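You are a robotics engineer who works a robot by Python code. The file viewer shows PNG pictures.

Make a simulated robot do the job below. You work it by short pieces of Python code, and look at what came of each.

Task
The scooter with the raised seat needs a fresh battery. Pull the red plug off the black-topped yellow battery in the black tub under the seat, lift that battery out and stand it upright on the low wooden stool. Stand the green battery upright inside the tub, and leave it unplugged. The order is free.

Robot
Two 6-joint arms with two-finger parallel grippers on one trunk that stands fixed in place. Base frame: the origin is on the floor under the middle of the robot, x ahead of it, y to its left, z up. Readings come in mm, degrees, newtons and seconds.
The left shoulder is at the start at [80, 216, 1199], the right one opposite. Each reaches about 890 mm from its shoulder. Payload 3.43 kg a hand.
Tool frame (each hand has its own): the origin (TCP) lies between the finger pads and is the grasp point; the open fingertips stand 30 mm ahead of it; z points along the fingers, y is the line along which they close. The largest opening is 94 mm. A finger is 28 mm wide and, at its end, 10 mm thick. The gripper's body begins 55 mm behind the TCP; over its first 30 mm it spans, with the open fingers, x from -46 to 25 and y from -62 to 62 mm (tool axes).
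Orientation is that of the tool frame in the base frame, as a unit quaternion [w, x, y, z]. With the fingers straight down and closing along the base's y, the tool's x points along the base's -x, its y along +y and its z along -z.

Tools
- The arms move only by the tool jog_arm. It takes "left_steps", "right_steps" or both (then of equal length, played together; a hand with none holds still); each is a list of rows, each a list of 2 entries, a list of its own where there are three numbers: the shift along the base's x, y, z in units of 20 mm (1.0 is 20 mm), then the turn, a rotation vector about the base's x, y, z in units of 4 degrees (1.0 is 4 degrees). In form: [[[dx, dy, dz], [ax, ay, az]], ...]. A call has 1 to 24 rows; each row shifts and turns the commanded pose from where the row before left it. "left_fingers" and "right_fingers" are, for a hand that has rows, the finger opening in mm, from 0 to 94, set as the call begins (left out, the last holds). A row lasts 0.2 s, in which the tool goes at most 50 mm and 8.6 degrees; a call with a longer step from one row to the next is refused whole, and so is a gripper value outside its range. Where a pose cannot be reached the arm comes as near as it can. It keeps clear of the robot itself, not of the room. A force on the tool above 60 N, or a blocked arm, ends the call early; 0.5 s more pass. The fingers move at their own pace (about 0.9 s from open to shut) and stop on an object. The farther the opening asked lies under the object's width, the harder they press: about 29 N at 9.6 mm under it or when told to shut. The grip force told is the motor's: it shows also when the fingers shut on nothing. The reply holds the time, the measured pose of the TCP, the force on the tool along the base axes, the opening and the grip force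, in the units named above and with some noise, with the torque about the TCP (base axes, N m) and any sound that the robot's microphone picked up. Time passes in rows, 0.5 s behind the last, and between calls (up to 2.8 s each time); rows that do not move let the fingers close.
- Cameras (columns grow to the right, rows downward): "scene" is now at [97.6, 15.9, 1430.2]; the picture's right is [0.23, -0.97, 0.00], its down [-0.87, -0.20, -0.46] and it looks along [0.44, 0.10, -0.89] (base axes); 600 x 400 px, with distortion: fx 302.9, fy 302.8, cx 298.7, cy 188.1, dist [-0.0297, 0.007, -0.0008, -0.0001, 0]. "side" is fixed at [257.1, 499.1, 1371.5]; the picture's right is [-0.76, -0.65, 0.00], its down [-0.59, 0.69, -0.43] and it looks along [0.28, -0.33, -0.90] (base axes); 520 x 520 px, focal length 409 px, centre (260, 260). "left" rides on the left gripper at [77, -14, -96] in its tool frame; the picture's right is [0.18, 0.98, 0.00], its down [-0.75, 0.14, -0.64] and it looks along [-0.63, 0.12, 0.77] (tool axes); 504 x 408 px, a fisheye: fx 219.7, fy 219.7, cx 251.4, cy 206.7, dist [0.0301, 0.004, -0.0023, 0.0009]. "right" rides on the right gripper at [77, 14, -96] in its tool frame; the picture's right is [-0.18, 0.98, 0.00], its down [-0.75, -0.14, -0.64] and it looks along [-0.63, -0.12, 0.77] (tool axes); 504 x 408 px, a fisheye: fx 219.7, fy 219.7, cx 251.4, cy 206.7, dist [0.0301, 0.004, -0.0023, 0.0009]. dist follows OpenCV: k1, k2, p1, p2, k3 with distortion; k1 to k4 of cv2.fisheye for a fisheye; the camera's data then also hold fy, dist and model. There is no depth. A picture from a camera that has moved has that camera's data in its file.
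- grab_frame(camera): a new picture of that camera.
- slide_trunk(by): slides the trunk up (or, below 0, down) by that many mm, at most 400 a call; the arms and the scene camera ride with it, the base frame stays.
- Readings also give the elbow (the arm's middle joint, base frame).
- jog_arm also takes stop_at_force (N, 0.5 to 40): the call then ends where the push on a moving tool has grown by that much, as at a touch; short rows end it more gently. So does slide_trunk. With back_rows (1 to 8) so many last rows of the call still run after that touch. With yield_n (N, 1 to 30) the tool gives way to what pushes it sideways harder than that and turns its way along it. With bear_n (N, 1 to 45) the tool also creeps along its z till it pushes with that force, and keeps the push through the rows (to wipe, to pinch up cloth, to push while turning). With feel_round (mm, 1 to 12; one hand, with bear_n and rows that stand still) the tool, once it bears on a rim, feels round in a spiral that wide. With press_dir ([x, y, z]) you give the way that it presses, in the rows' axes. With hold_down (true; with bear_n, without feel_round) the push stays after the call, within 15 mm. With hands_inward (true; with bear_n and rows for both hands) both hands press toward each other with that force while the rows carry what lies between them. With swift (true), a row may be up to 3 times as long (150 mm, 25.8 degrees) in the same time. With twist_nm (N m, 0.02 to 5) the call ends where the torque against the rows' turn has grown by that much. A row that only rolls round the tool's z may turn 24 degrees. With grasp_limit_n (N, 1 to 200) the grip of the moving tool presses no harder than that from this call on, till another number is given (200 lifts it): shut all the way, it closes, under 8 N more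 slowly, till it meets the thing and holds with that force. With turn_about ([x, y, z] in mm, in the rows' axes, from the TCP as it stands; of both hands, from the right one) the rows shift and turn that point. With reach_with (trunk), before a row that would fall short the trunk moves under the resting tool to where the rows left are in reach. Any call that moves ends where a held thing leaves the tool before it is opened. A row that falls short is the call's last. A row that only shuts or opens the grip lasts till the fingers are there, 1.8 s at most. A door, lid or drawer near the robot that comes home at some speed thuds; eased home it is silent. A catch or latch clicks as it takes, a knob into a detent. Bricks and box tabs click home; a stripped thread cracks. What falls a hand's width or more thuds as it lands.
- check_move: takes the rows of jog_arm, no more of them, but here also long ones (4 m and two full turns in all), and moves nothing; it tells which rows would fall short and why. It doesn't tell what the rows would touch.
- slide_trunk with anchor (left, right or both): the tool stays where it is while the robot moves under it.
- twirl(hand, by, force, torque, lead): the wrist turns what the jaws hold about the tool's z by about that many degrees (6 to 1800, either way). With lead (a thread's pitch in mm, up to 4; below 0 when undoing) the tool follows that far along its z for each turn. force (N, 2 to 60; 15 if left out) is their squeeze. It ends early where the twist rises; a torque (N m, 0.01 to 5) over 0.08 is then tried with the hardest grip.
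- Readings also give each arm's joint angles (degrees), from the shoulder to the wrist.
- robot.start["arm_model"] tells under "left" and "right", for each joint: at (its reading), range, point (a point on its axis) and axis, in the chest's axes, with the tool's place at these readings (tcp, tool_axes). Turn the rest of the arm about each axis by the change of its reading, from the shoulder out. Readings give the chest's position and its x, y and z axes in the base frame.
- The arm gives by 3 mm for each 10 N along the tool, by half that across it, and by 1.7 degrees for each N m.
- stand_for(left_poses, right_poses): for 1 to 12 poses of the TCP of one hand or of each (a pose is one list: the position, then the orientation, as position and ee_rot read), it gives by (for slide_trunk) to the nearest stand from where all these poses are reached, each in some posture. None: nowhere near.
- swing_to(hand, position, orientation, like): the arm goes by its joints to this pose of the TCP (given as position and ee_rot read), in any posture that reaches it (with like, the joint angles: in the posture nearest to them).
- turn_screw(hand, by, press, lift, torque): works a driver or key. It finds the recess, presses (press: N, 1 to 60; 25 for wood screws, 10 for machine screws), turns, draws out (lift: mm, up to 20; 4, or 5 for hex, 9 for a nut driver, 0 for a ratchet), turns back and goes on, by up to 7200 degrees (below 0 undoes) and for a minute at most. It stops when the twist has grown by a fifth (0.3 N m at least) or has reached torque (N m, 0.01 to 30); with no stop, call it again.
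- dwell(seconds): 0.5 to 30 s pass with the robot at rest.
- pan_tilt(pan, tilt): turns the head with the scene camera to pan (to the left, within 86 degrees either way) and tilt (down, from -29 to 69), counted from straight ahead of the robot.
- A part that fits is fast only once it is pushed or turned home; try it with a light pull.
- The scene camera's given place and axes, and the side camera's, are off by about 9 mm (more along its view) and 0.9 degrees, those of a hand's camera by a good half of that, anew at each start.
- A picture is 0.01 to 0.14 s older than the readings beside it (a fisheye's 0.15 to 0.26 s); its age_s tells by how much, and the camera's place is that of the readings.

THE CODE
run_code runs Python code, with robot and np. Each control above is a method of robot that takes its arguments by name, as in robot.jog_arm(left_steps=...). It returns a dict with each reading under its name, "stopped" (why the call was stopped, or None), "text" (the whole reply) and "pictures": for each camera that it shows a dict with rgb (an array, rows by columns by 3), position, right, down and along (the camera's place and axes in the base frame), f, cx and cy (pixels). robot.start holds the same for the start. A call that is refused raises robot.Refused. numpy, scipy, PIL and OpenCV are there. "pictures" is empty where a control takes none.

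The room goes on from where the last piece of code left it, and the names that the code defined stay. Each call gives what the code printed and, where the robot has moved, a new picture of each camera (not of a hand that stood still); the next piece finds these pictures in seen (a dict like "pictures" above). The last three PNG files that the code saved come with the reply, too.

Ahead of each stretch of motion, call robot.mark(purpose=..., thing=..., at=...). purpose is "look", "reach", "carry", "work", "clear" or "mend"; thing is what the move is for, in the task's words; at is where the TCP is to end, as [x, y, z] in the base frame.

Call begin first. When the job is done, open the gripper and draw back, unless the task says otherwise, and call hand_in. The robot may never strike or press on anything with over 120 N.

Request:
begin()

```text
The code runs in /workdir/runs/start0.
time_s: 0.0
left_position: [407.0, 279.6, 718.6]
left_ee_rot: [0.0, 0.001, 1.0, -0.001]
left_force: [0.5, 0.0, -0.7]
left_torque: [0.01, 0.0, 0.01]
left_opening: 94.3
left_grasp_force: 0.1
left_joint angles: [11.0, -1.8, 0.0, 114.8, 0.0, -113.0, -11.0]
left_elbow: [105.4, 220.8, 833.8]
right_position: [502.0, -63.4, 751.9]
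right_ee_rot: [0.0, 0.0, 1.0, 0.0]
right_force: [0.3, -0.6, 1.4]
right_torque: [0.01, 0.02, 0.0]
right_opening: 94.1
right_grasp_force: 0.0
right_joint angles: [-19.9, 17.1, 0.0, 96.6, 0.0, -113.7, 19.9]
right_elbow: [215.5, -166.3, 862.0]
trunk travel left (down, up): [-531.0, 309.0]
chest position: [-0.3, 0.0, 1198.6]
chest axes: [[1.0, 0.0, -0.0002], [0.0, 1.0, 0.0], [0.0002, 0.0, 1.0]]
head pan, tilt: [13.2, 62.8]
at 0 s; pictures: scene, right, left, side
```

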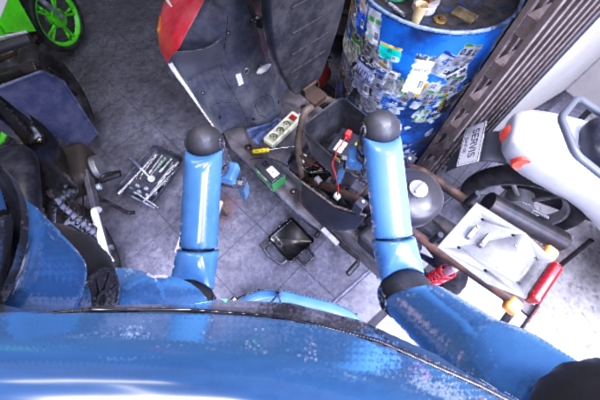

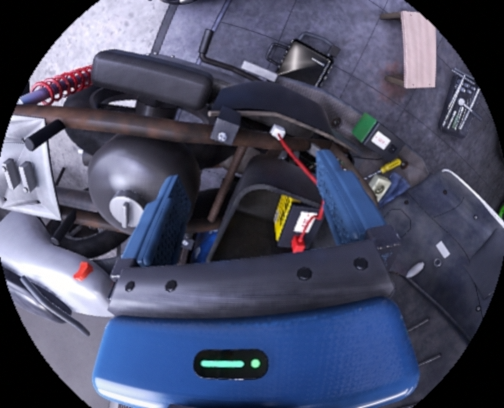

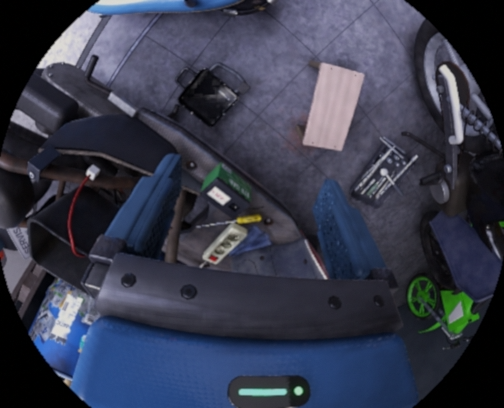

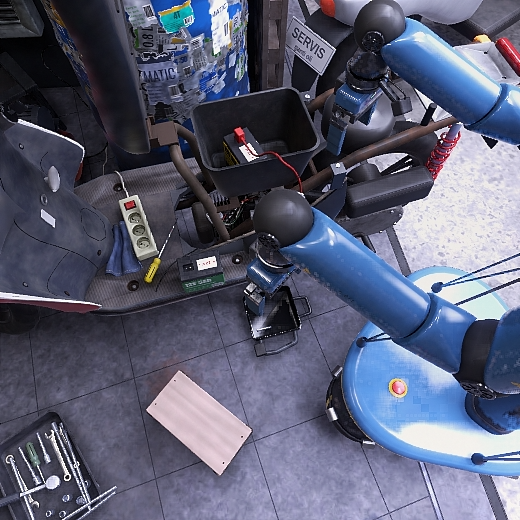

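```python
import cv2, json
from PIL import Image
S=robot.start
print(S.keys())
for k,v in S['pictures'].items():
    print(k,{a:(b if a!='rgb' else b.shape) for a,b in v.items()})
print(S['arm_model'])
def crop(p,box,s,name):
    im=Image.fromarray(p['rgb']).crop(box); im=im.resize((im.width*s,im.height*s),Image.LANCZOS); im.save(name)
P0=S['pictures']
crop(P0['side'],(150,70,350,310),5,'a.png')
crop(P0['scene'],(230,80,400,250),6,'b.png')
crop(P0['right'],(190,90,420,280),5,'c.png')
```

```text
dict_keys(['stopped', 'text', 'time_s', 'left_position', 'left_ee_rot', 'left_force', 'left_torque', 'left_opening', 'left_grasp_force', 'left_joint angles', 'left_elbow', 'right_position', 'right_ee_rot', 'right_force', 'right_torque', 'right_opening', 'right_grasp_force', 'right_joint angles', 'right_elbow', 'trunk travel left (down, up)', 'chest position', 'chest axes', 'head pan, tilt', 'pictures', 'arm_model'])
scene {'position': array([  97.6,   15.9, 1430.2]), 'right': array([ 0.2285, -0.9735,  0.    ]), 'down': array([-0.8663, -0.2033, -0.4563]), 'along': array([ 0.4442,  0.1043, -0.8898]), 'f': 302.9, 'cx': 298.7, 'cy': 188.1, 'fy': 302.8, 'dist': array([-0.0297,  0.007 , -0.0008, -0.0001,  0.    ]), 'model': 'radial', 'age_s': 0.019, 'rgb': (400, 600, 3)}
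right {'position': array([424.1, -49.8, 850. ]), 'right': array([1.845e-01, 9.828e-01, 2.000e-04]), 'down': array([ 0.754 , -0.1417,  0.6415]), 'along': array([ 0.6304, -0.1182, -0.7672]), 'f': 219.7, 'cx': 251.4, 'cy': 206.7, 'fy': 219.7, 'dist': array([ 0.0301,  0.004 , -0.0023,  0.0009]), 'model': 'fisheye', 'age_s': 0.222, 'rgb': (408, 504, 3)}
left {'position': array([330.8, 264.6, 817. ]), 'right': array([-0.1831,  0.9831, -0.0014]), 'down': array([0.7536, 0.1414, 0.6419]), 'along': array([ 0.6312,  0.1165, -0.7668]), 'f': 219.7, 'cx': 251.4, 'cy': 206.7, 'fy': 219.7, 'dist': array([ 0.0301,  0.004 , -0.0023,  0.0009]), 'model': 'fisheye', 'age_s': 0.214, 'rgb': (408, 504, 3)}
side {'position': array([ 257.1,  499.1, 1371.5]), 'right': array([-0.7586, -0.6515,  0.    ]), 'down': array([-0.5883,  0.685 , -0.4298]), 'along': array([ 0.28  , -0.3261, -0.9029]), 'f': 409.1, 'cx': 260.0, 'cy': 260.0, 'age_s': 0.032, 'rgb': (520, 520, 3)}
{'left': {'at': [10.98, -1.75, 0.0, 114.75, 0.0, -112.99, -10.98], 'range': [[-107.0, 107.0], [-66.0, 124.0], [0.0, 0.0], [2.0, 147.0], [-164.0, 164.0], [-115.0, 115.0], [-172.0, 172.0]], 'point': [[79.7, 215.6, 102.1], [79.8, 215.6, 0.2], [76.5, 214.9, -108.4], [105.3, 220.5, -363.2], [211.3, 241.1, -357.5], [406.4, 278.9, -273.1], [406.4, 278.9, -343.1]], 'axis': [[-0.0002, 0.0, 1.0], [0.1904, -0.9817, 0.0], [0.0, 0.0, 0.0], [0.1904, -0.9817, 0.0], [-0.9036, -0.1753, -0.3909], [0.1904, -0.9817, -0.0001], [-0.0003, -0.0001, 1.0]], 'slides': [False, False, False, False, False, False, False], 'tcp': [406.5, 279.0, -478.1], 'tool_axes': [[-1.0, 0.0001, -0.0003], [0.0001, 1.0, 0.0001], [0.0003, 0.0001, -1.0]]}, 'right': {'at': [-19.86, 17.1, 0.0, 96.63, 0.0, -113.74, 19.86], 'range': [[-107.0, 107.0], [-66.0, 124.0], [0.0, 0.0], [2.0, 147.0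], [-164.0, 164.0], [-115.0, 115.0], [-172.0, 172.0]], 'point': [[79.7, -215.7, 102.1], [79.8, -215.7, 0.2], [109.9, -204.8, -103.7], [213.3, -167.5, -335.3], [314.8, -130.8, -328.3], [500.7, -63.6, -241.3], [500.8, -63.6, -311.3]], 'axis': [[0.0002, 0.0, -1.0], [0.3397, -0.9405, 0.0], [0.0, 0.0, 0.0], [0.3397, -0.9405, 0.0], [0.8609, 0.311, 0.4027], [0.3397, -0.9405, 0.0001], [0.0002, 0.0, -1.0]], 'slides': [False, False, False, False, False, False, False], 'tcp': [500.8, -63.7, -446.3], 'tool_axes': [[-1.0, 0.0001, -0.0002], [0.0001, 1.0, 0.0], [0.0002, 0.0, -1.0]]}}
at 0 s; pictures: a.png, b.png, c.png
```

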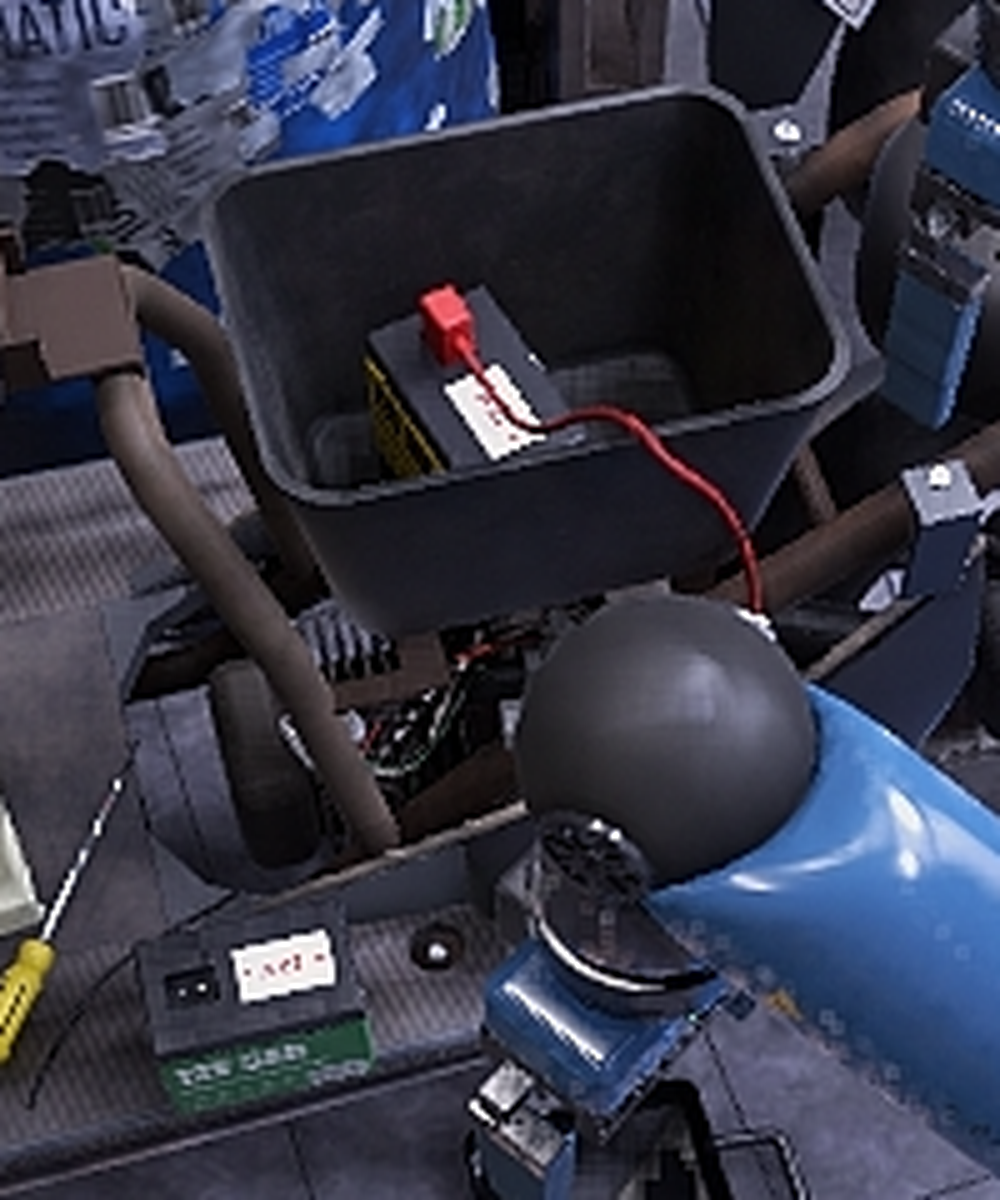

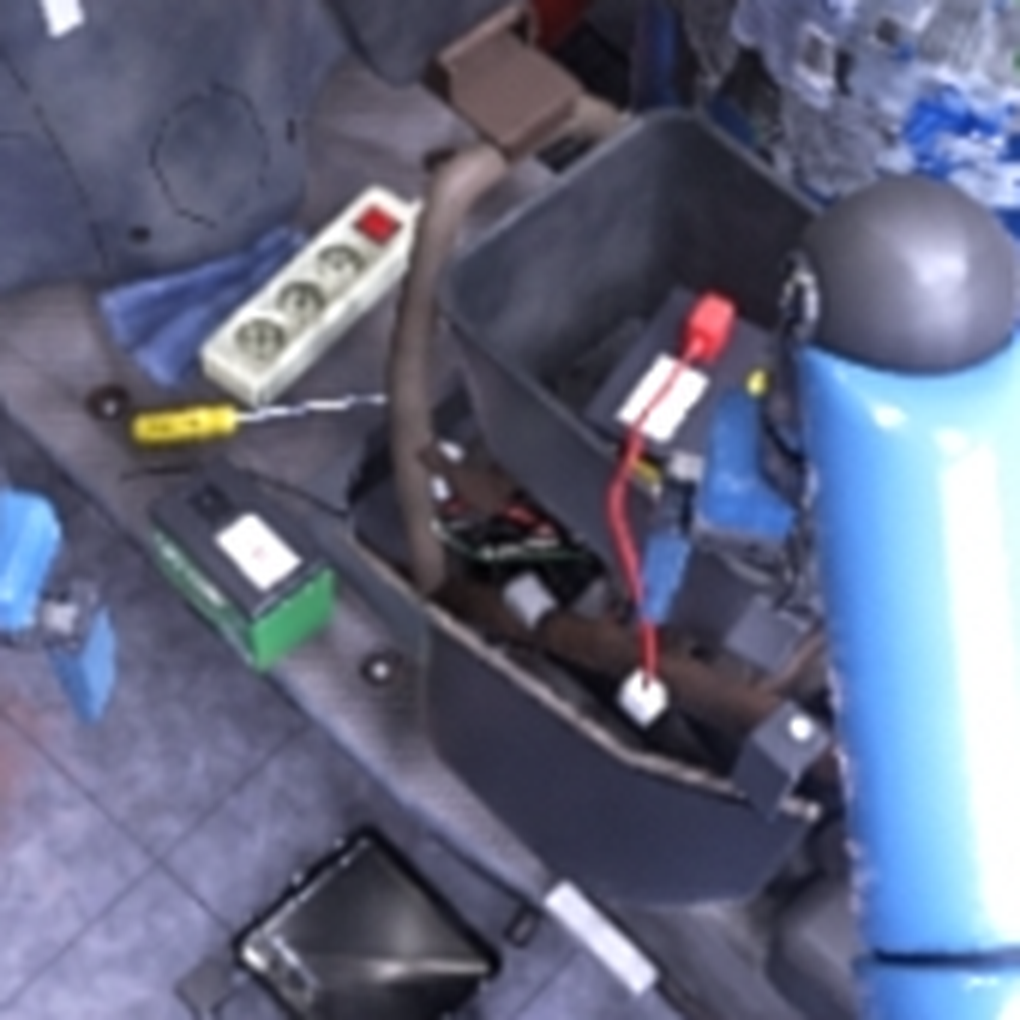

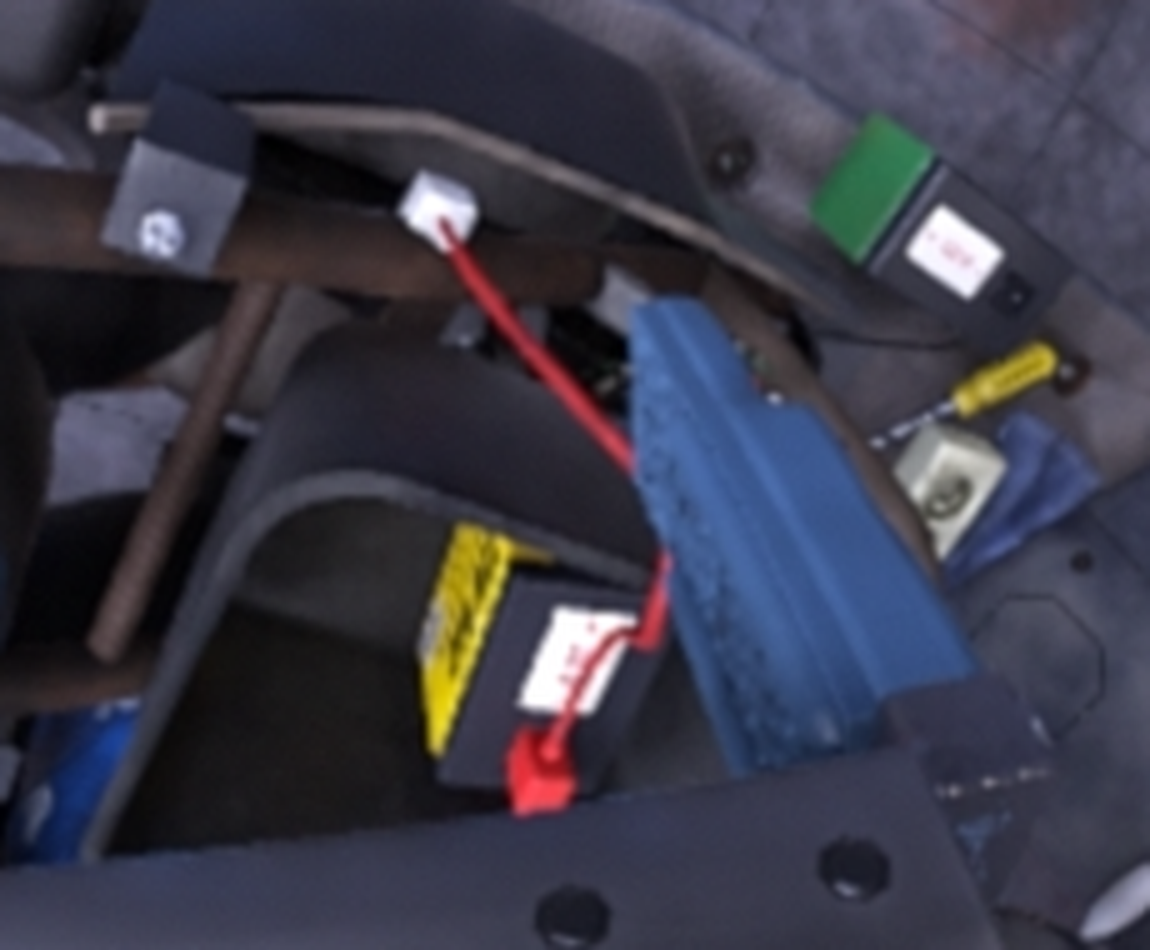

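```python
from scipy.spatial.transform import Rotation as Rot
from scipy.optimize import least_squares
from PIL import ImageDraw
def camR(p): 
    R=np.array([p['right'],p['down'],p['along']],float)
    u,s,vt=np.linalg.svd(R); return u@vt
def Kmat(p): return np.array([[p['f'],0,p['cx']],[0,p.get('fy',p['f']),p['cy']],[0,0,1.]])
def ray(p,uv):
    pt=np.array(uv,float).reshape(1,1,2); m=p.get('model')
    if m=='fisheye':
        x=(uv[0]-p['cx'])/p['f']; y=(uv[1]-p['cy'])/p['fy']; rd=np.hypot(x,y); k=p['dist']; th=rd
        for i in range(20): th=rd/(1+k[0]*th**2+k[1]*th**4+k[2]*th**6+k[3]*th**8)
        d=np.array([np.sin(th)*x/rd,np.sin(th)*y/rd,np.cos(th)])
    else:
        if m=='radial': n=cv2.undistortPoints(pt,Kmat(p),np.array(p['dist']))[0,0]
        else: n=np.array([(uv[0]-p['cx'])/p['f'],(uv[1]-p['cy'])/p['f']])
        d=np.array([n[0],n[1],1.])
    d=camR(p).T@d; return np.array(p['position'],float), d/np.linalg.norm(d)
def proj(p,X):
    X=np.atleast_2d(np.array(X,float)); c=(X-p['position'])@camR(p).T; m=p.get('model')
    if m=='fisheye':
        r=np.hypot(c[:,0],c[:,1])+1e-12; th=np.arctan2(r,c[:,2]); k=p['dist']
        td=th*(1+k[0]*th**2+k[1]*th**4+k[2]*th**6+k[3]*th**8)
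        return np.c_[p['cx']+p['f']*td*c[:,0]/r,p['cy']+p['fy']*td*c[:,1]/r]
    x=c[:,0]/c[:,2];y=c[:,1]/c[:,2]
    if m=='radial':
        k1,k2,p1,p2,k3=p['dist']; r2=x*x+y*y; g=1+k1*r2+k2*r2**2+k3*r2**3
        x,y=x*g+2*p1*x*y+p2*(r2+2*x*x), y*g+p1*(r2+2*y*y)+2*p2*x*y
    return np.c_[p['cx']+p['f']*x,p['cy']+p.get('fy',p['f'])*y]
def tri(obs):
    A=np.zeros((3,3));b=np.zeros(3)
    for p,uv in obs:
        o,d=ray(p,uv); M=np.eye(3)-np.outer(d,d); A+=M;b+=M@o
    X=np.linalg.solve(A,b)
    r=least_squares(lambda X:np.concatenate([proj(p,X)[0]-uv for p,uv in obs]),X)
    return r.x, np.round(r.fun,1)
def onz(p,uv,z):
    o,d=ray(p,uv); return o+d*(z-o[2])/d[2]
def zoom(p,box,s,name,pts=None,gamma=1.0,grid=10,lines=None):
    a=p['rgb']
    if gamma!=1: a=(255*(a/255.)**gamma).astype(np.uint8)
    im=Image.fromarray(a).crop(box); im=im.resize((im.width*s,im.height*s),Image.BICUBIC)
    d=ImageDraw.Draw(im)
    f=lambda u,v:((u-box[0]+.5)*s,(v-box[1]+.5)*s)
    if grid:
        for u in range((box[0]//grid+1)*grid,box[2],grid):
            x,_=f(u,0); d.line([x,0,x,8],fill=(255,255,0)); d.text((x-8,9),str(u),fill=(255,255,0))
        for v in range((box[1]//grid+1)*grid,box[3],grid):
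            _,y=f(0,v); d.line([0,y,8,y],fill=(255,255,0)); d.text((10,y-5),str(v),fill=(255,255,0))
    if pts is not None:
        for u,v in proj(p,pts):
            x,y=f(u,v); d.ellipse([x-3,y-3,x+3,y+3],outline=(0,255,255))
    if lines is not None:
        for L in lines:
            L=np.array(L,float); Q=np.concatenate([np.linspace(L[i],L[i+1],10) for i in range(len(L)-1)])
            d.line([f(u,v) for u,v in proj(p,Q)],fill=(0,255,255),width=1)
    if name: im.save(name)
    return im
zoom(P0['left'],(60,130,290,290),5,'a.png',gamma=.7)
zoom(P0['left'],(160,30,430,220),4,'b.png',gamma=.8)
zoom(P0['side'],(0,0,520,520),2,'c.png',gamma=.7,grid=20)
```

```text
at 0 s; pictures: a.png, b.png, c.png
```

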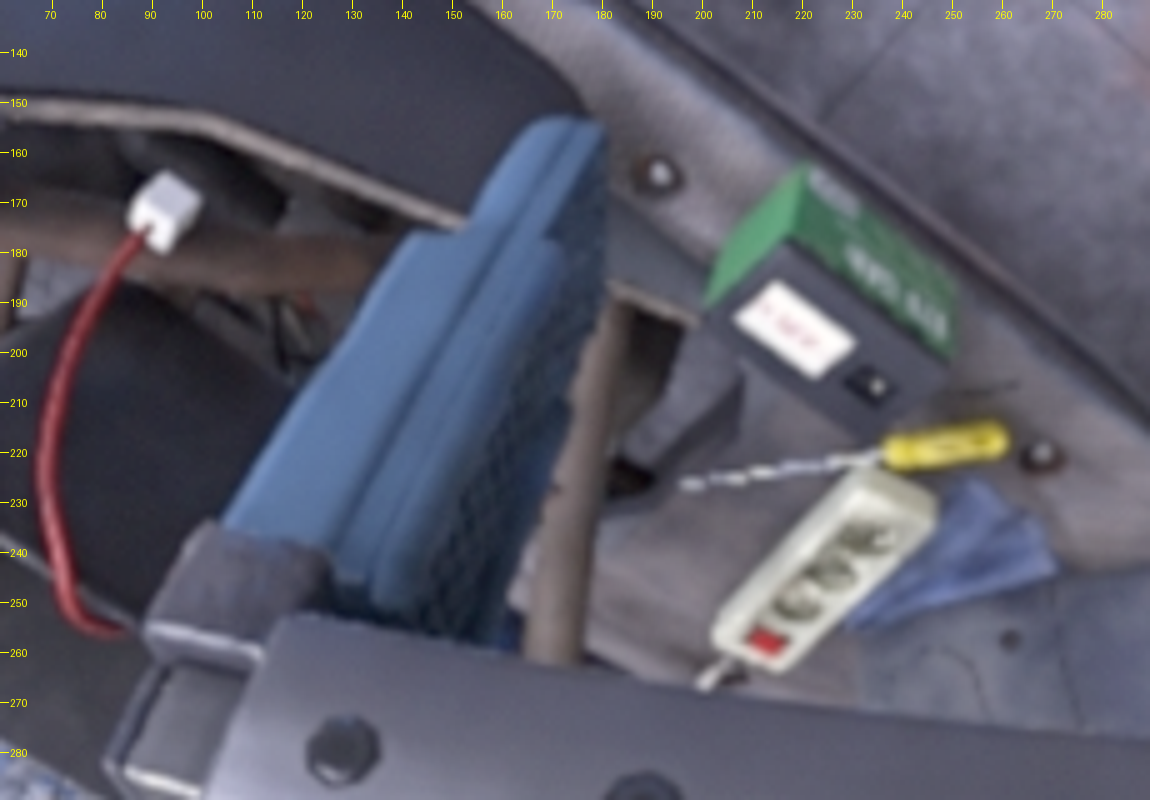

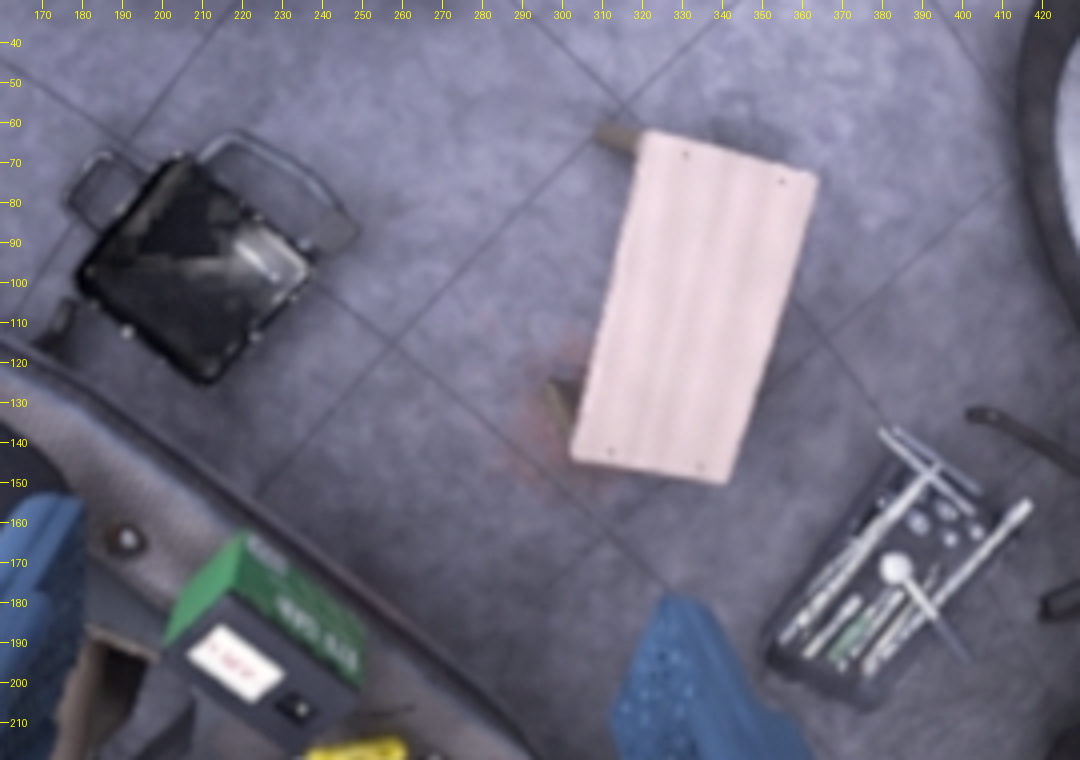

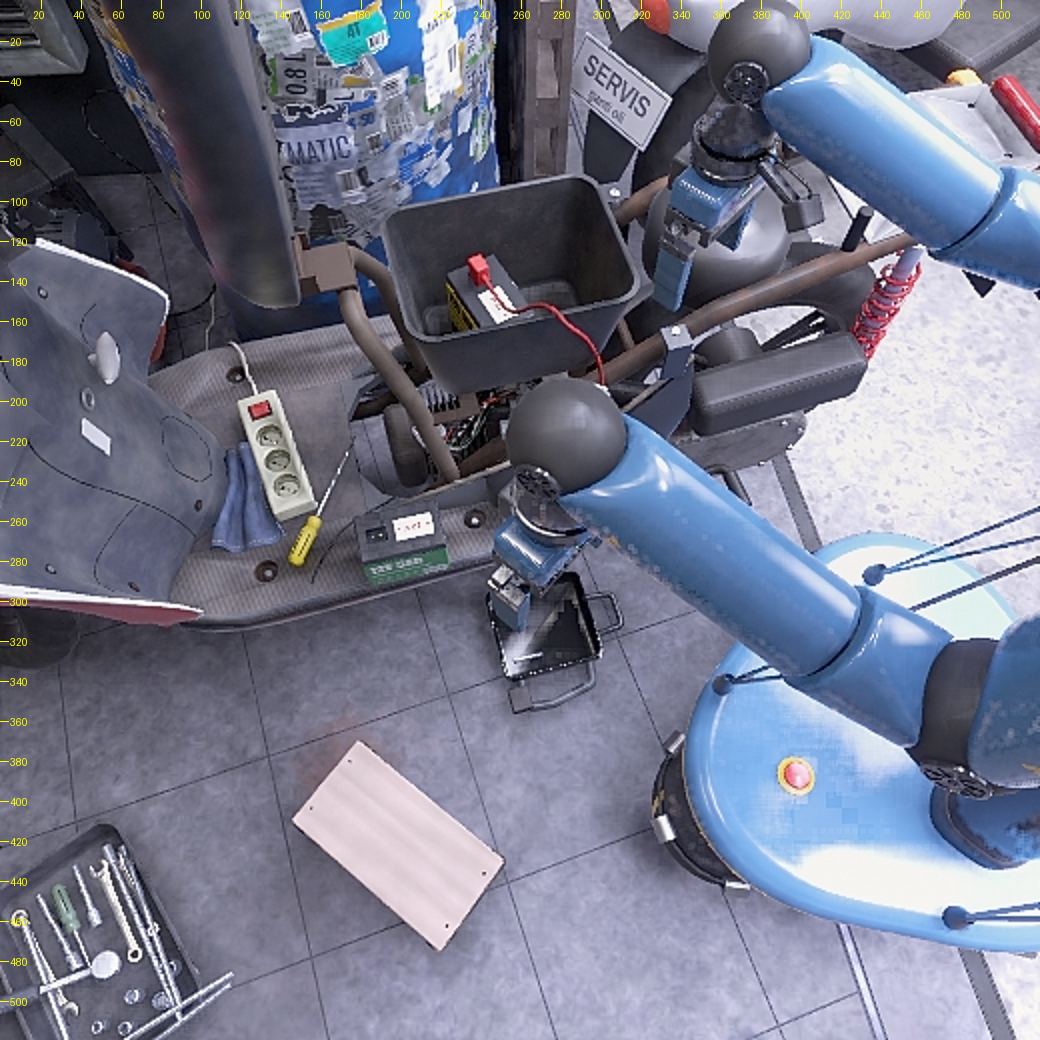

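```python
def grab(c,n=4):
    ps=[robot.grab_frame(camera=c)['pictures'][c] for i in range(n)]
    p=dict(ps[-1]); p['rgb']=np.mean([q['rgb'] for q in ps],0).round().astype(np.uint8)
    for k in ('position','right','down','along'): p[k]=np.mean([q[k] for q in ps],0)
    return p
A={c:grab(c,4) for c in ('scene','side','left','right')}
for c in A: print(c,A[c]['position'],A[c]['along'])
zoom(A['side'],(180,80,340,200),7,'a.png',gamma=.6)
zoom(A['side'],(100,180,260,310),7,'b.png',gamma=.7)
zoom(A['scene'],(235,90,385,240),7,'c.png',gamma=.7)
```

```text
scene [  97.6   15.9 1430.2] [ 0.4442  0.1043 -0.8898]
side [ 257.1  499.1 1371.5] [ 0.28   -0.3261 -0.9029]
left [330.8 264.6 817. ] [ 0.6312  0.1165 -0.7668]
right [424.1 -49.8 850. ] [ 0.6304 -0.1182 -0.7672]
at 0 s; pictures: a.png, b.png, c.png
```

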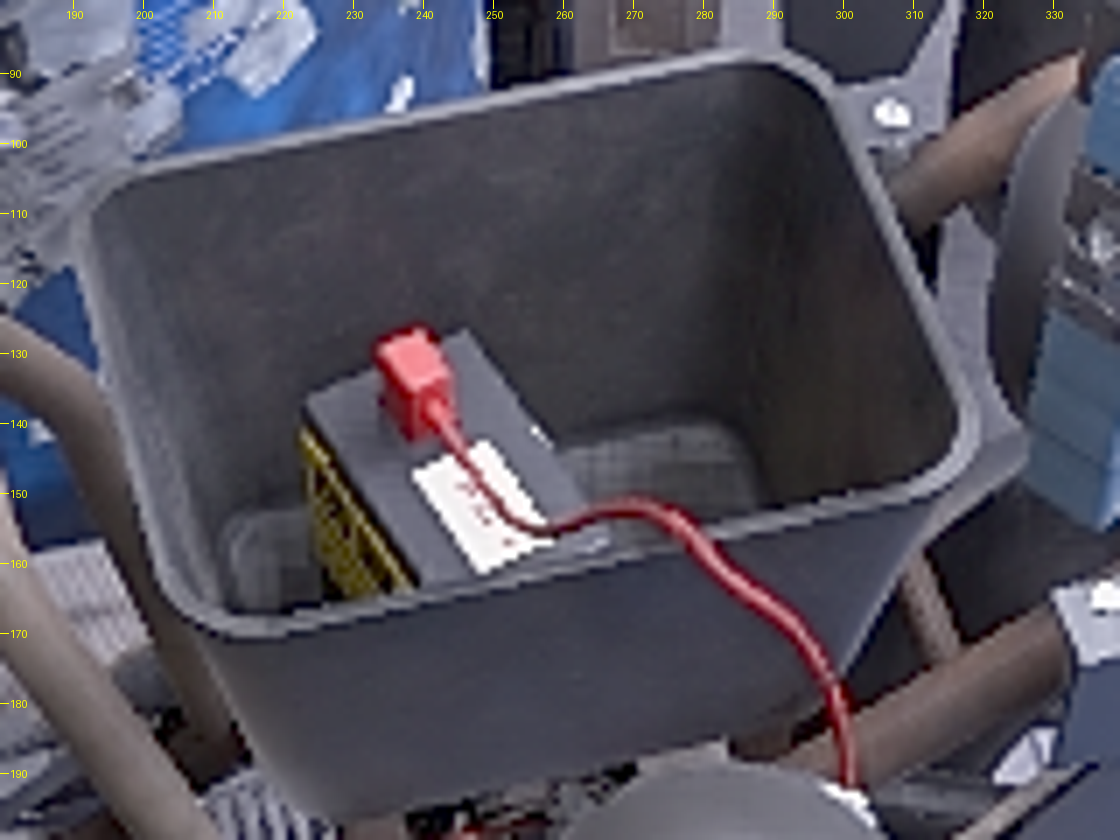

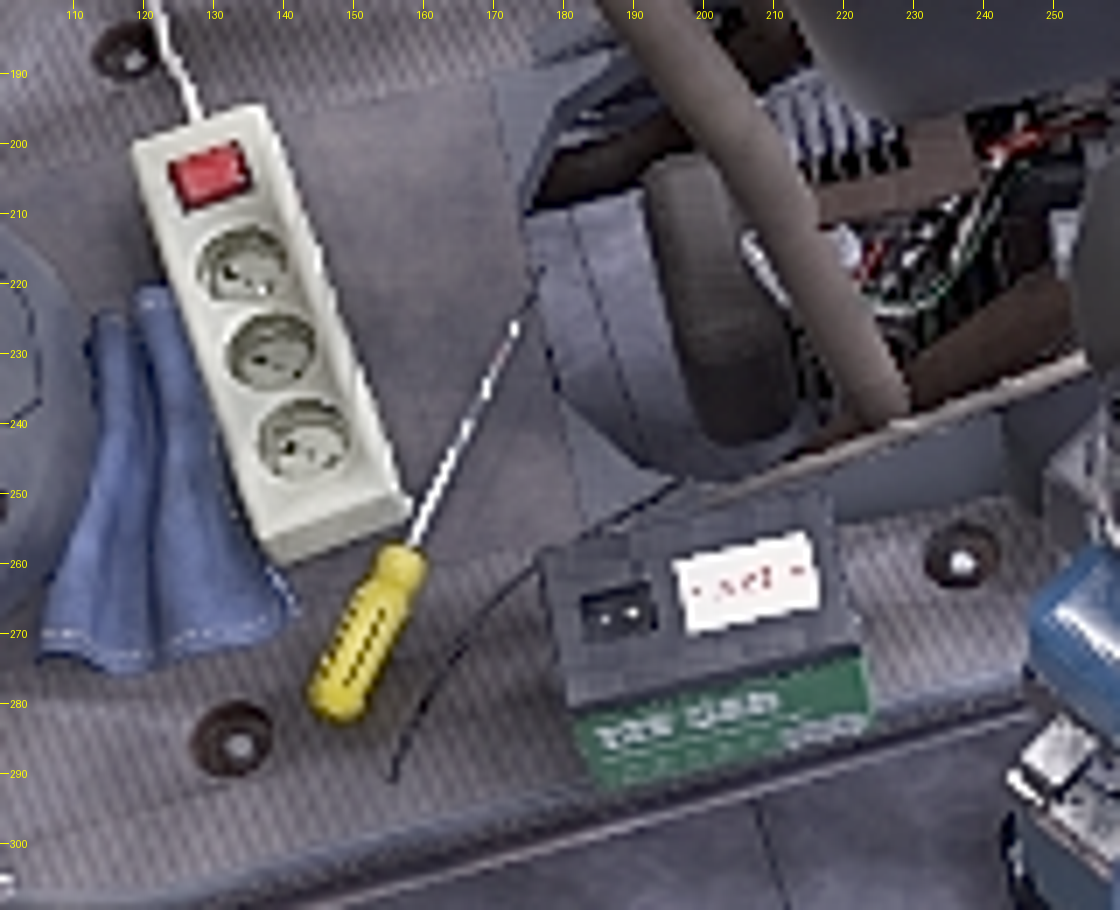

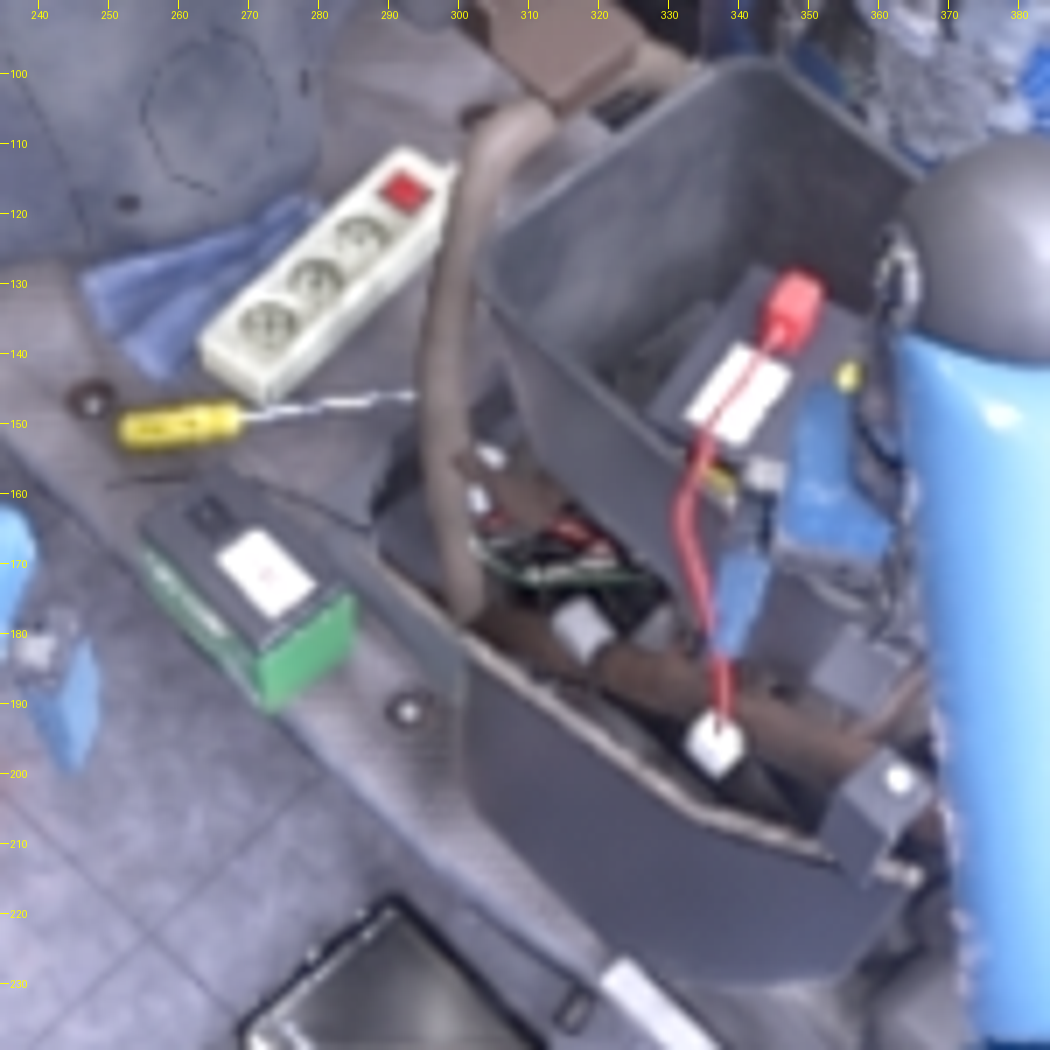

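```python
zoom(A['right'],(200,110,340,265),7,'a.png',gamma=.6)
zoom(A['right'],(330,0,490,210),5,'b.png',gamma=.7)
zoom(A['left'],(180,145,290,270),8,'c.png',gamma=.7)
```

```text
at 0 s; pictures: a.png, b.png, c.png
```

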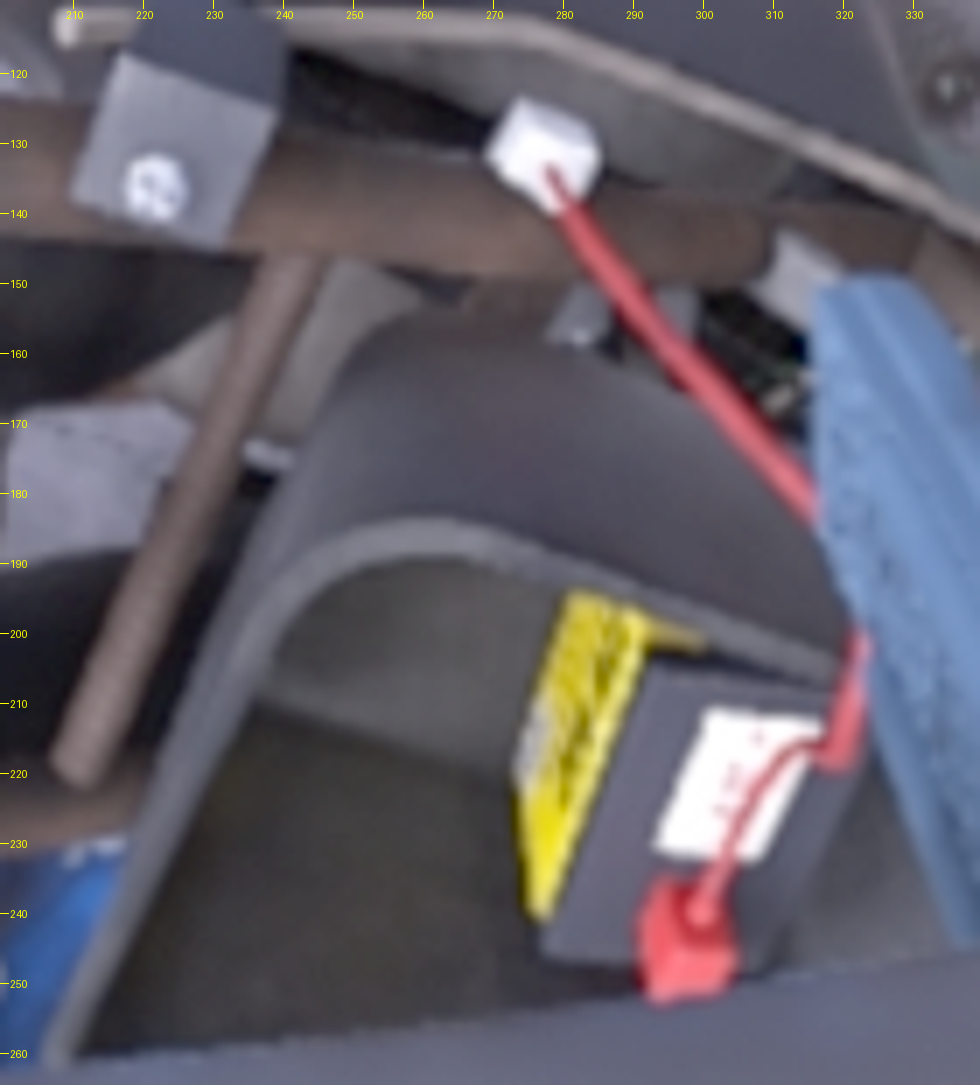

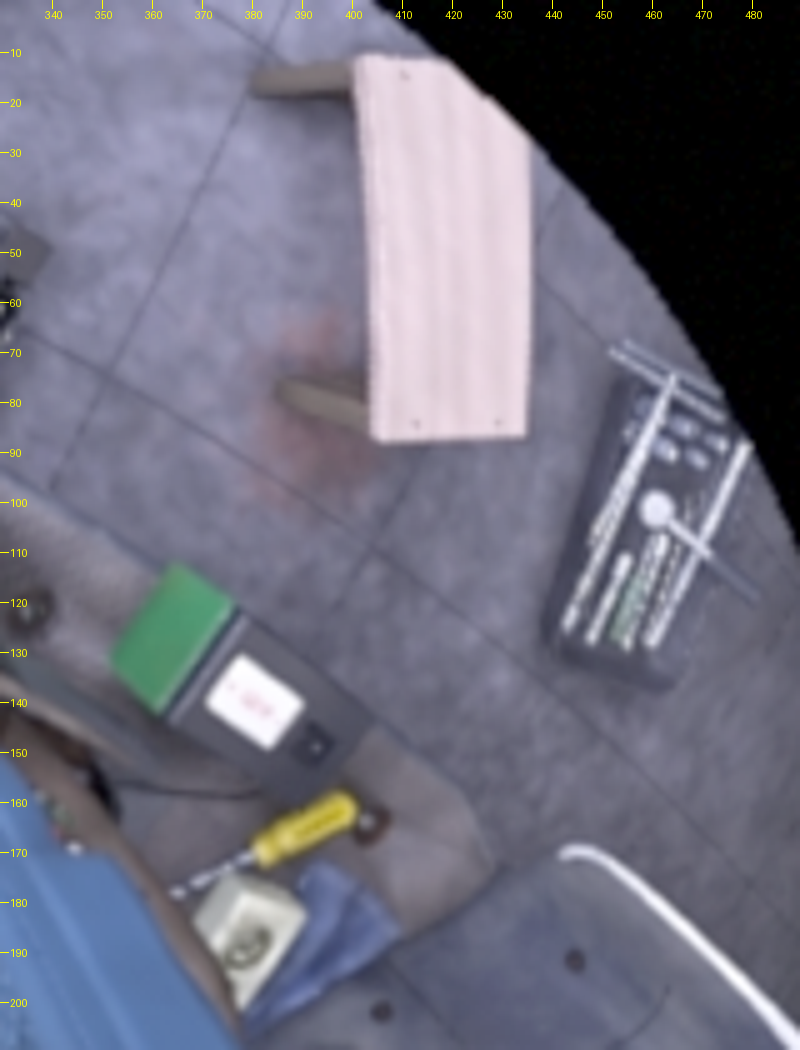

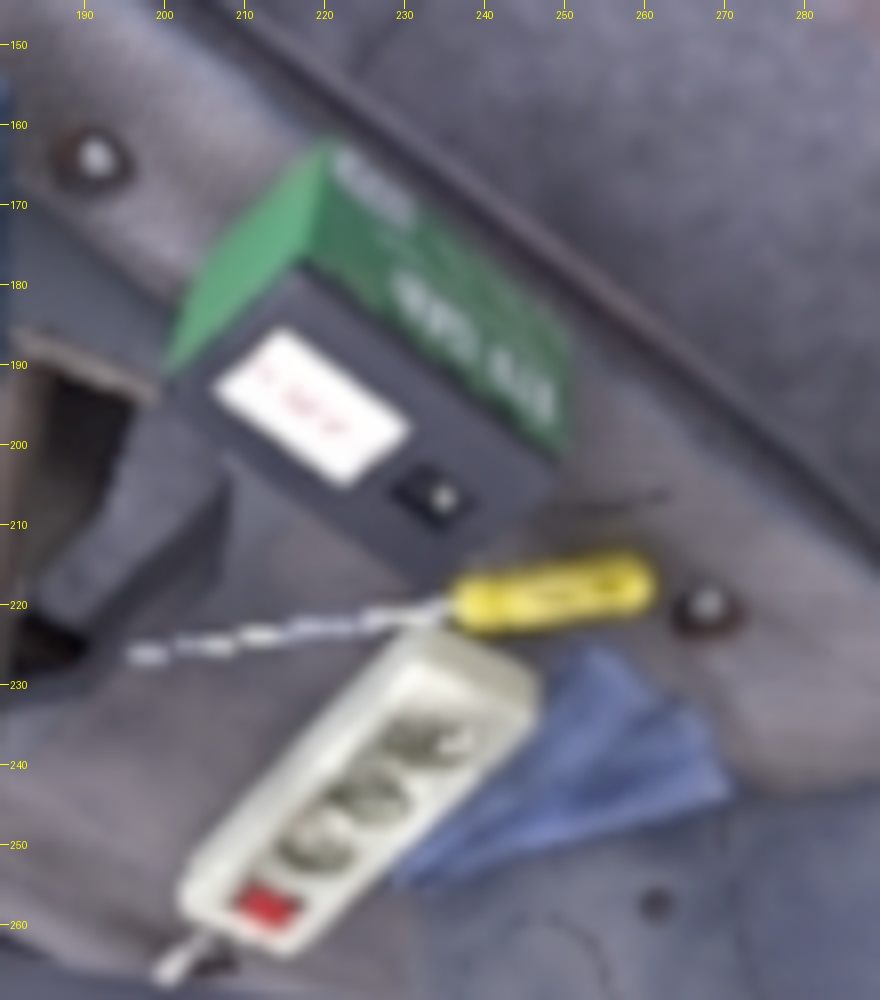

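```python
def Z(b0,b1,s): return lambda x,y:np.array([b0+x/s-.5,b1+y/s-.5])
sa=Z(180,80,7);sb=Z(100,180,7);sf=Z(0,0,2);sc=Z(235,90,7);ra=Z(200,110,7);rb=Z(330,0,5);lc=Z(180,145,8);la=Z(60,130,5);lb=Z(160,30,4)
O={
'plugtop':dict(side=sa(413,358),scene=sc(797,292),right=ra(688,972)),
'yl_fl':dict(side=sa(412,474),scene=sc(741,342),right=ra(760,862)),
'yl_fr':dict(side=sa(490,438),scene=sc(792,374),right=ra(654,855)),
'yl_nr':dict(side=sa(560,540),scene=sc(737,447),right=ra(708,707)),
'yl_nl':dict(side=sa(483,577),scene=sc(686,413)),
'y_fr':dict(side=sa(465,328),right=ra(541,955)),
'y_nr':dict(side=sa(612,540),right=ra(652,668)),
'brk':dict(side=sa(1105,597),scene=sc(899,779),right=ra(155,186)),
'switch':dict(side=sb(209,176),scene=sc(405,190),left=lc(266,908)),
'boltA':dict(side=sb(962,563),scene=sc(409,711),left=lc(96,156),right=ra(948,87)),
'boltB':dict(side=sb(238,745),scene=sc(93,404),left=lc(708,604),right=rb(368,821)),
'gl1':dict(side=sb(672,560),scene=sc(258,529),left=lc(345,488),right=rb(270,750)),
'gl2':dict(side=sb(807,531),scene=sc(316,586),left=lc(212,389),right=rb(205,700)),
'gl3':dict(side=sb(820,607),scene=sc(275,620),left=lc(282,326),right=rb(241,654)),
'gl4':dict(side=sb(686,636),scene=sc(217,555),left=lc(412,428),right=rb(305,705)),
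'gb3':dict(side=sb(875,720),scene=sc(272,714),left=lc(325,138),right=rb(178,562)),
'gb4':dict(side=sb(600,794),left=lc(575,330)),
'conn':dict(scene=sc(718,733),left=la(150,230),right=ra(549,170)),
's1':dict(side=sf(359,740),left=lb(570,459),right=rb(372,442)),
's2':dict(side=sf(505,860),left=lb(645,129),right=rb(355,55)),
's3':dict(side=sf(441,950),left=lb(820,176)),
's4':dict(side=sf(292,820),left=lb(728,485),right=rb(526,436)),
'n1':dict(side=sf(350,761),left=lb(611,451),right=rb(416,424)),
'n2':dict(side=sf(484,873),left=lb(686,155),right=rb(405,76)),
'n3':dict(side=sf(447,926),left=lb(782,181)),
'n4':dict(side=sf(311,808),left=lb(701,466),right=rb(498,423)),
'mirror':dict(side=sf(105,965),left=lb(896,568),right=rb(657,509)),
'f1':dict(side=sf(444,699),left=lb(400,345),right=rb(110,378)),
'f2':dict(side=sf(270,757),right=rb(372,550)),
'f3':dict(side=sf(308,942),left=lb(832,335)),
}
for k,o in O.items():
    X,r=tri([(A[c],uv) for c,uv in o.items()]); print(k,X.round(0),r)
def adj(p,x):
    q=dict(p); R=camR(p)@Rot.from_rotvec(np.radians(x[3:6])).as_matrix().T
    q['position']=np.array(p['position'])+x[:3]; q['right'],q['down'],q['along']=R; return q
cams=['scene','side','left','right']; keys=list(O)
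X0=np.array([tri([(A[c],uv) for c,uv in O[k].items()])[0] for k in keys])
def res(v):
    C={c:adj(A[c],v[6*i:6*i+6]) for i,c in enumerate(cams)}; X=v[24:].reshape(-1,3); r=[]
    for k,x in zip(keys,X):
        for c,uv in O[k].items(): r+=list((proj(C[c],x)[0]-uv)/0.5)
        if k in('f1','f2','f3'): r.append(x[2]/1.)
    for i,c in enumerate(cams):
        s=1 if i<2 else .55
        r+=list(v[6*i:6*i+3]/(6*s))+list(v[6*i+3:6*i+6]/(.55*s))
    return np.array(r)
sol=least_squares(res,np.r_[np.zeros(24),X0.ravel()],loss='soft_l1')
print(sol.x[:24].reshape(4,6).round(2))
B={c:adj(A[c],sol.x[6*i:6*i+6]) for i,c in enumerate(cams)}
W={}
for k,o in O.items():
    X,r=tri([(B[c],uv) for c,uv in o.items()]); W[k]=X; print(k,X.round(1),r)
```

```text
plugtop [775. -19. 580.] [-0.5  2.6  4.4  2.   1.5  1.9]
yl_fl [755.   6. 558.] [-0.5  1.7  3.7  1.8  1.4  1.3]
yl_fr [742. -24. 560.] [-0.3  1.8  4.3  1.2  1.8  1. ]
yl_nr [694.  -6. 557.] [-0.3  2.1  4.9  1.7  1.9  1.3]
yl_nl [689.  38. 590.] [ 0.1  0.2  0.1 -0.2]
y_fr [789. -64. 552.] [ 0.1  1.5 -0.5  1.2]
y_nr [681. -24. 552.] [ 0.6  1.8 -0.3  1.3]
brk [ 524. -105.  576.] [1.5 0.6 5.1 1.7 2.8 0.6]
switch [983. 246. 350.] [-0.1  0.8  1.6  1.   0.5  1.4]
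boltA [645. 152. 280.] [ 0.   1.   4.1  2.4  0.2 -1.2  2.7  2.6]
boltB [812. 408. 284.] [-0.4  1.6  2.9  2.3 -0.5 -1.   2.   3.1]
gl1 [695. 256. 379.] [-0.2  1.4  3.4  1.6 -0.1 -1.9  2.3  3. ]
gl2 [663. 212. 380.] [ 0.3  1.3  3.6  2.2  0.4 -1.6  2.2  3.4]
gl3 [639. 231. 376.] [ 0.2  1.1  3.2  2.   0.3 -1.2  1.9  2.7]
gl4 [670. 275. 377.] [-0.4  1.2  3.2  2.4 -0.1 -1.3  2.1  2.7]
gb3 [617. 233. 298.] [ 0.4  1.4  3.2  2.1  0.1 -0.9  2.   2.8]
gb4 [679. 327. 304.] [ 0.   0.6 -0.4  0.4]
conn [571. -25. 492.] [ 4.7  1.5 -0.3 -2.6  3.2  1.9]
s1 [590. 484. 120.] [ 0.2  1.  -1.4 -1.9  1.4  2.6]
s2 [312. 465. 121.] [ 1.1  1.3 -1.4 -0.7  1.3  2.4]
s3 [305. 603. 156.] [ 0.6  0.3 -0.2  0.8]
s4 [576. 625. 136.] [ 0.6  1.4 -2.  -1.2  1.6  2.6]
n1 [573. 514. 132.] [ 0.8  1.4 -1.4 -1.1  1.2  2.7]
n2 [322. 497. 134.] [ 1.1  1.3 -1.6 -0.5  1.3  2.2]
n3 [319. 578. 148.] [ 0.5  0.3 -0.1  0.7]
n4 [568. 596. 132.] [ 0.8  1.5 -1.8 -0.9  1.4  2.5]
mirror [670. 954.   2.] [ 1.   1.4 -1.9 -0.8  1.4  3. ]
f1 [569. 336. -42.] [ 0.9  1.3 -1.  -1.1  1.   2.6]
f2 [721. 597. -30.] [0.8 0.8 0.  1.6]
f3 [454. 730.  42.] [ 2.6  2.4 -1.8  4.6]
[[ 2.6  -5.88  5.56 -0.66  0.43  0.22]
 [ 0.39 -2.41 -4.96 -0.12  0.2   0.13]
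 [-1.4  -0.44 -2.55 -0.18 -0.01 -0.22]
 [ 0.45  3.44  3.93  0.51 -0.34 -0.05]]
plugtop [766.6 -16.6 590. ] [-0.1  0.6  0.3  0.5 -0.   0.6]
yl_fl [746.4   7.6 569.5] [-0.1 -0.3 -0.3  0.1 -0.1 -0.1]
yl_fr [734.8 -21.7 571. ] [ 0.1 -0.2  0.2 -0.4  0.1 -0.3]
yl_nr [687.1  -4.4 568.2] [ 0.   0.1  0.6 -0.1  0.2 -0.1]
yl_nl [697.1  25.6 569.5] [-0.1 -0.2 -0.2  0.4]
y_fr [778.6 -57.1 565.5] [ 0.   0.2 -0.1  0.2]
y_nr [674.4 -18.  565.5] [ 0.1  0.2 -0.   0.2]
brk [ 525.3 -103.   577.3] [-0.1 -0.   0.1 -0.3 -0.1 -0.2]
switch [985.4 240.  339.3] [ 0.  -0.1  0.1  0.2  0.3  0.1]
boltA [639.2 150.8 291.8] [-0.1 -0.1  0.4  0.3  0.1 -0.1  0.2  0. ]
boltB [802.  402.5 296.4] [ 0.   0.1 -0.   0.2 -0.1  0.1 -0.   0.2]
gl1 [687.5 253.3 389.9] [-0.   0.1 -0.1 -0.4 -0.2 -0.3  0.1  0.1]
gl2 [656.4 210.5 390.4] [ 0.4  0.  -0.1  0.2  0.3 -0.  -0.   0.5]
gl3 [632.8 229.5 387.3] [ 0.2 -0.1 -0.4 -0.2  0.2  0.3 -0.3 -0.2]
gl4 [663.1 271.7 388.1] [-0.2 -0.2 -0.3  0.3 -0.1  0.2 -0.1 -0.3]
gb3 [610.5 230.6 310.7] [ 0.4  0.2 -0.5 -0.2  0.   0.3 -0.3  0.1]
gb4 [673.6 324.1 305.8] [ 0.   0.2 -0.1  0.1]
conn [569.5 -23.5 496.6] [ 0.2 -0.5 -0.1 -0.4  0.1  0. ]
s1 [583.  478.2 141.9] [-0.4 -0.4 -0.  -0.8  0.2  0.1]
s2 [311.7 460.7 142.2] [-0.1 -0.1  0.1 -0.2 -0.   0.1]
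s3 [302.2 597.9 156.2] [ 0.  0. -0.  0.]
s4 [569.8 616.6 156.1] [-0.1 -0.  -0.2 -0.2  0.2 -0. ]
n1 [566.6 507.5 153.1] [ 0.1 -0.   0.1 -0.  -0.1  0.1]
n2 [322.  492.1 154.2] [-0.1 -0.1  0.1 -0.  -0.1 -0.1]
n3 [316.1 572.7 148.8] [-0.1 -0.   0.  -0.1]
n4 [561.9 588.6 152.1] [ 0.   0.1 -0.2  0.2  0.  -0.1]
mirror [660.1 938.9  24.9] [ 0.1  0.   0.1 -0.1 -0.   0.3]
f1 [561.8 334.1 -12.5] [ 0.1  0.   0.  -0.2  0.1  0.3]
f2 [709.1 589.4   3.1] [-0.3 -0.3 -0.  -0.6]
f3 [450.  724.4  41.9] [ 2.1  1.9 -1.4  3.7]
at 0 s; pictures: none, as the robot has not moved
```

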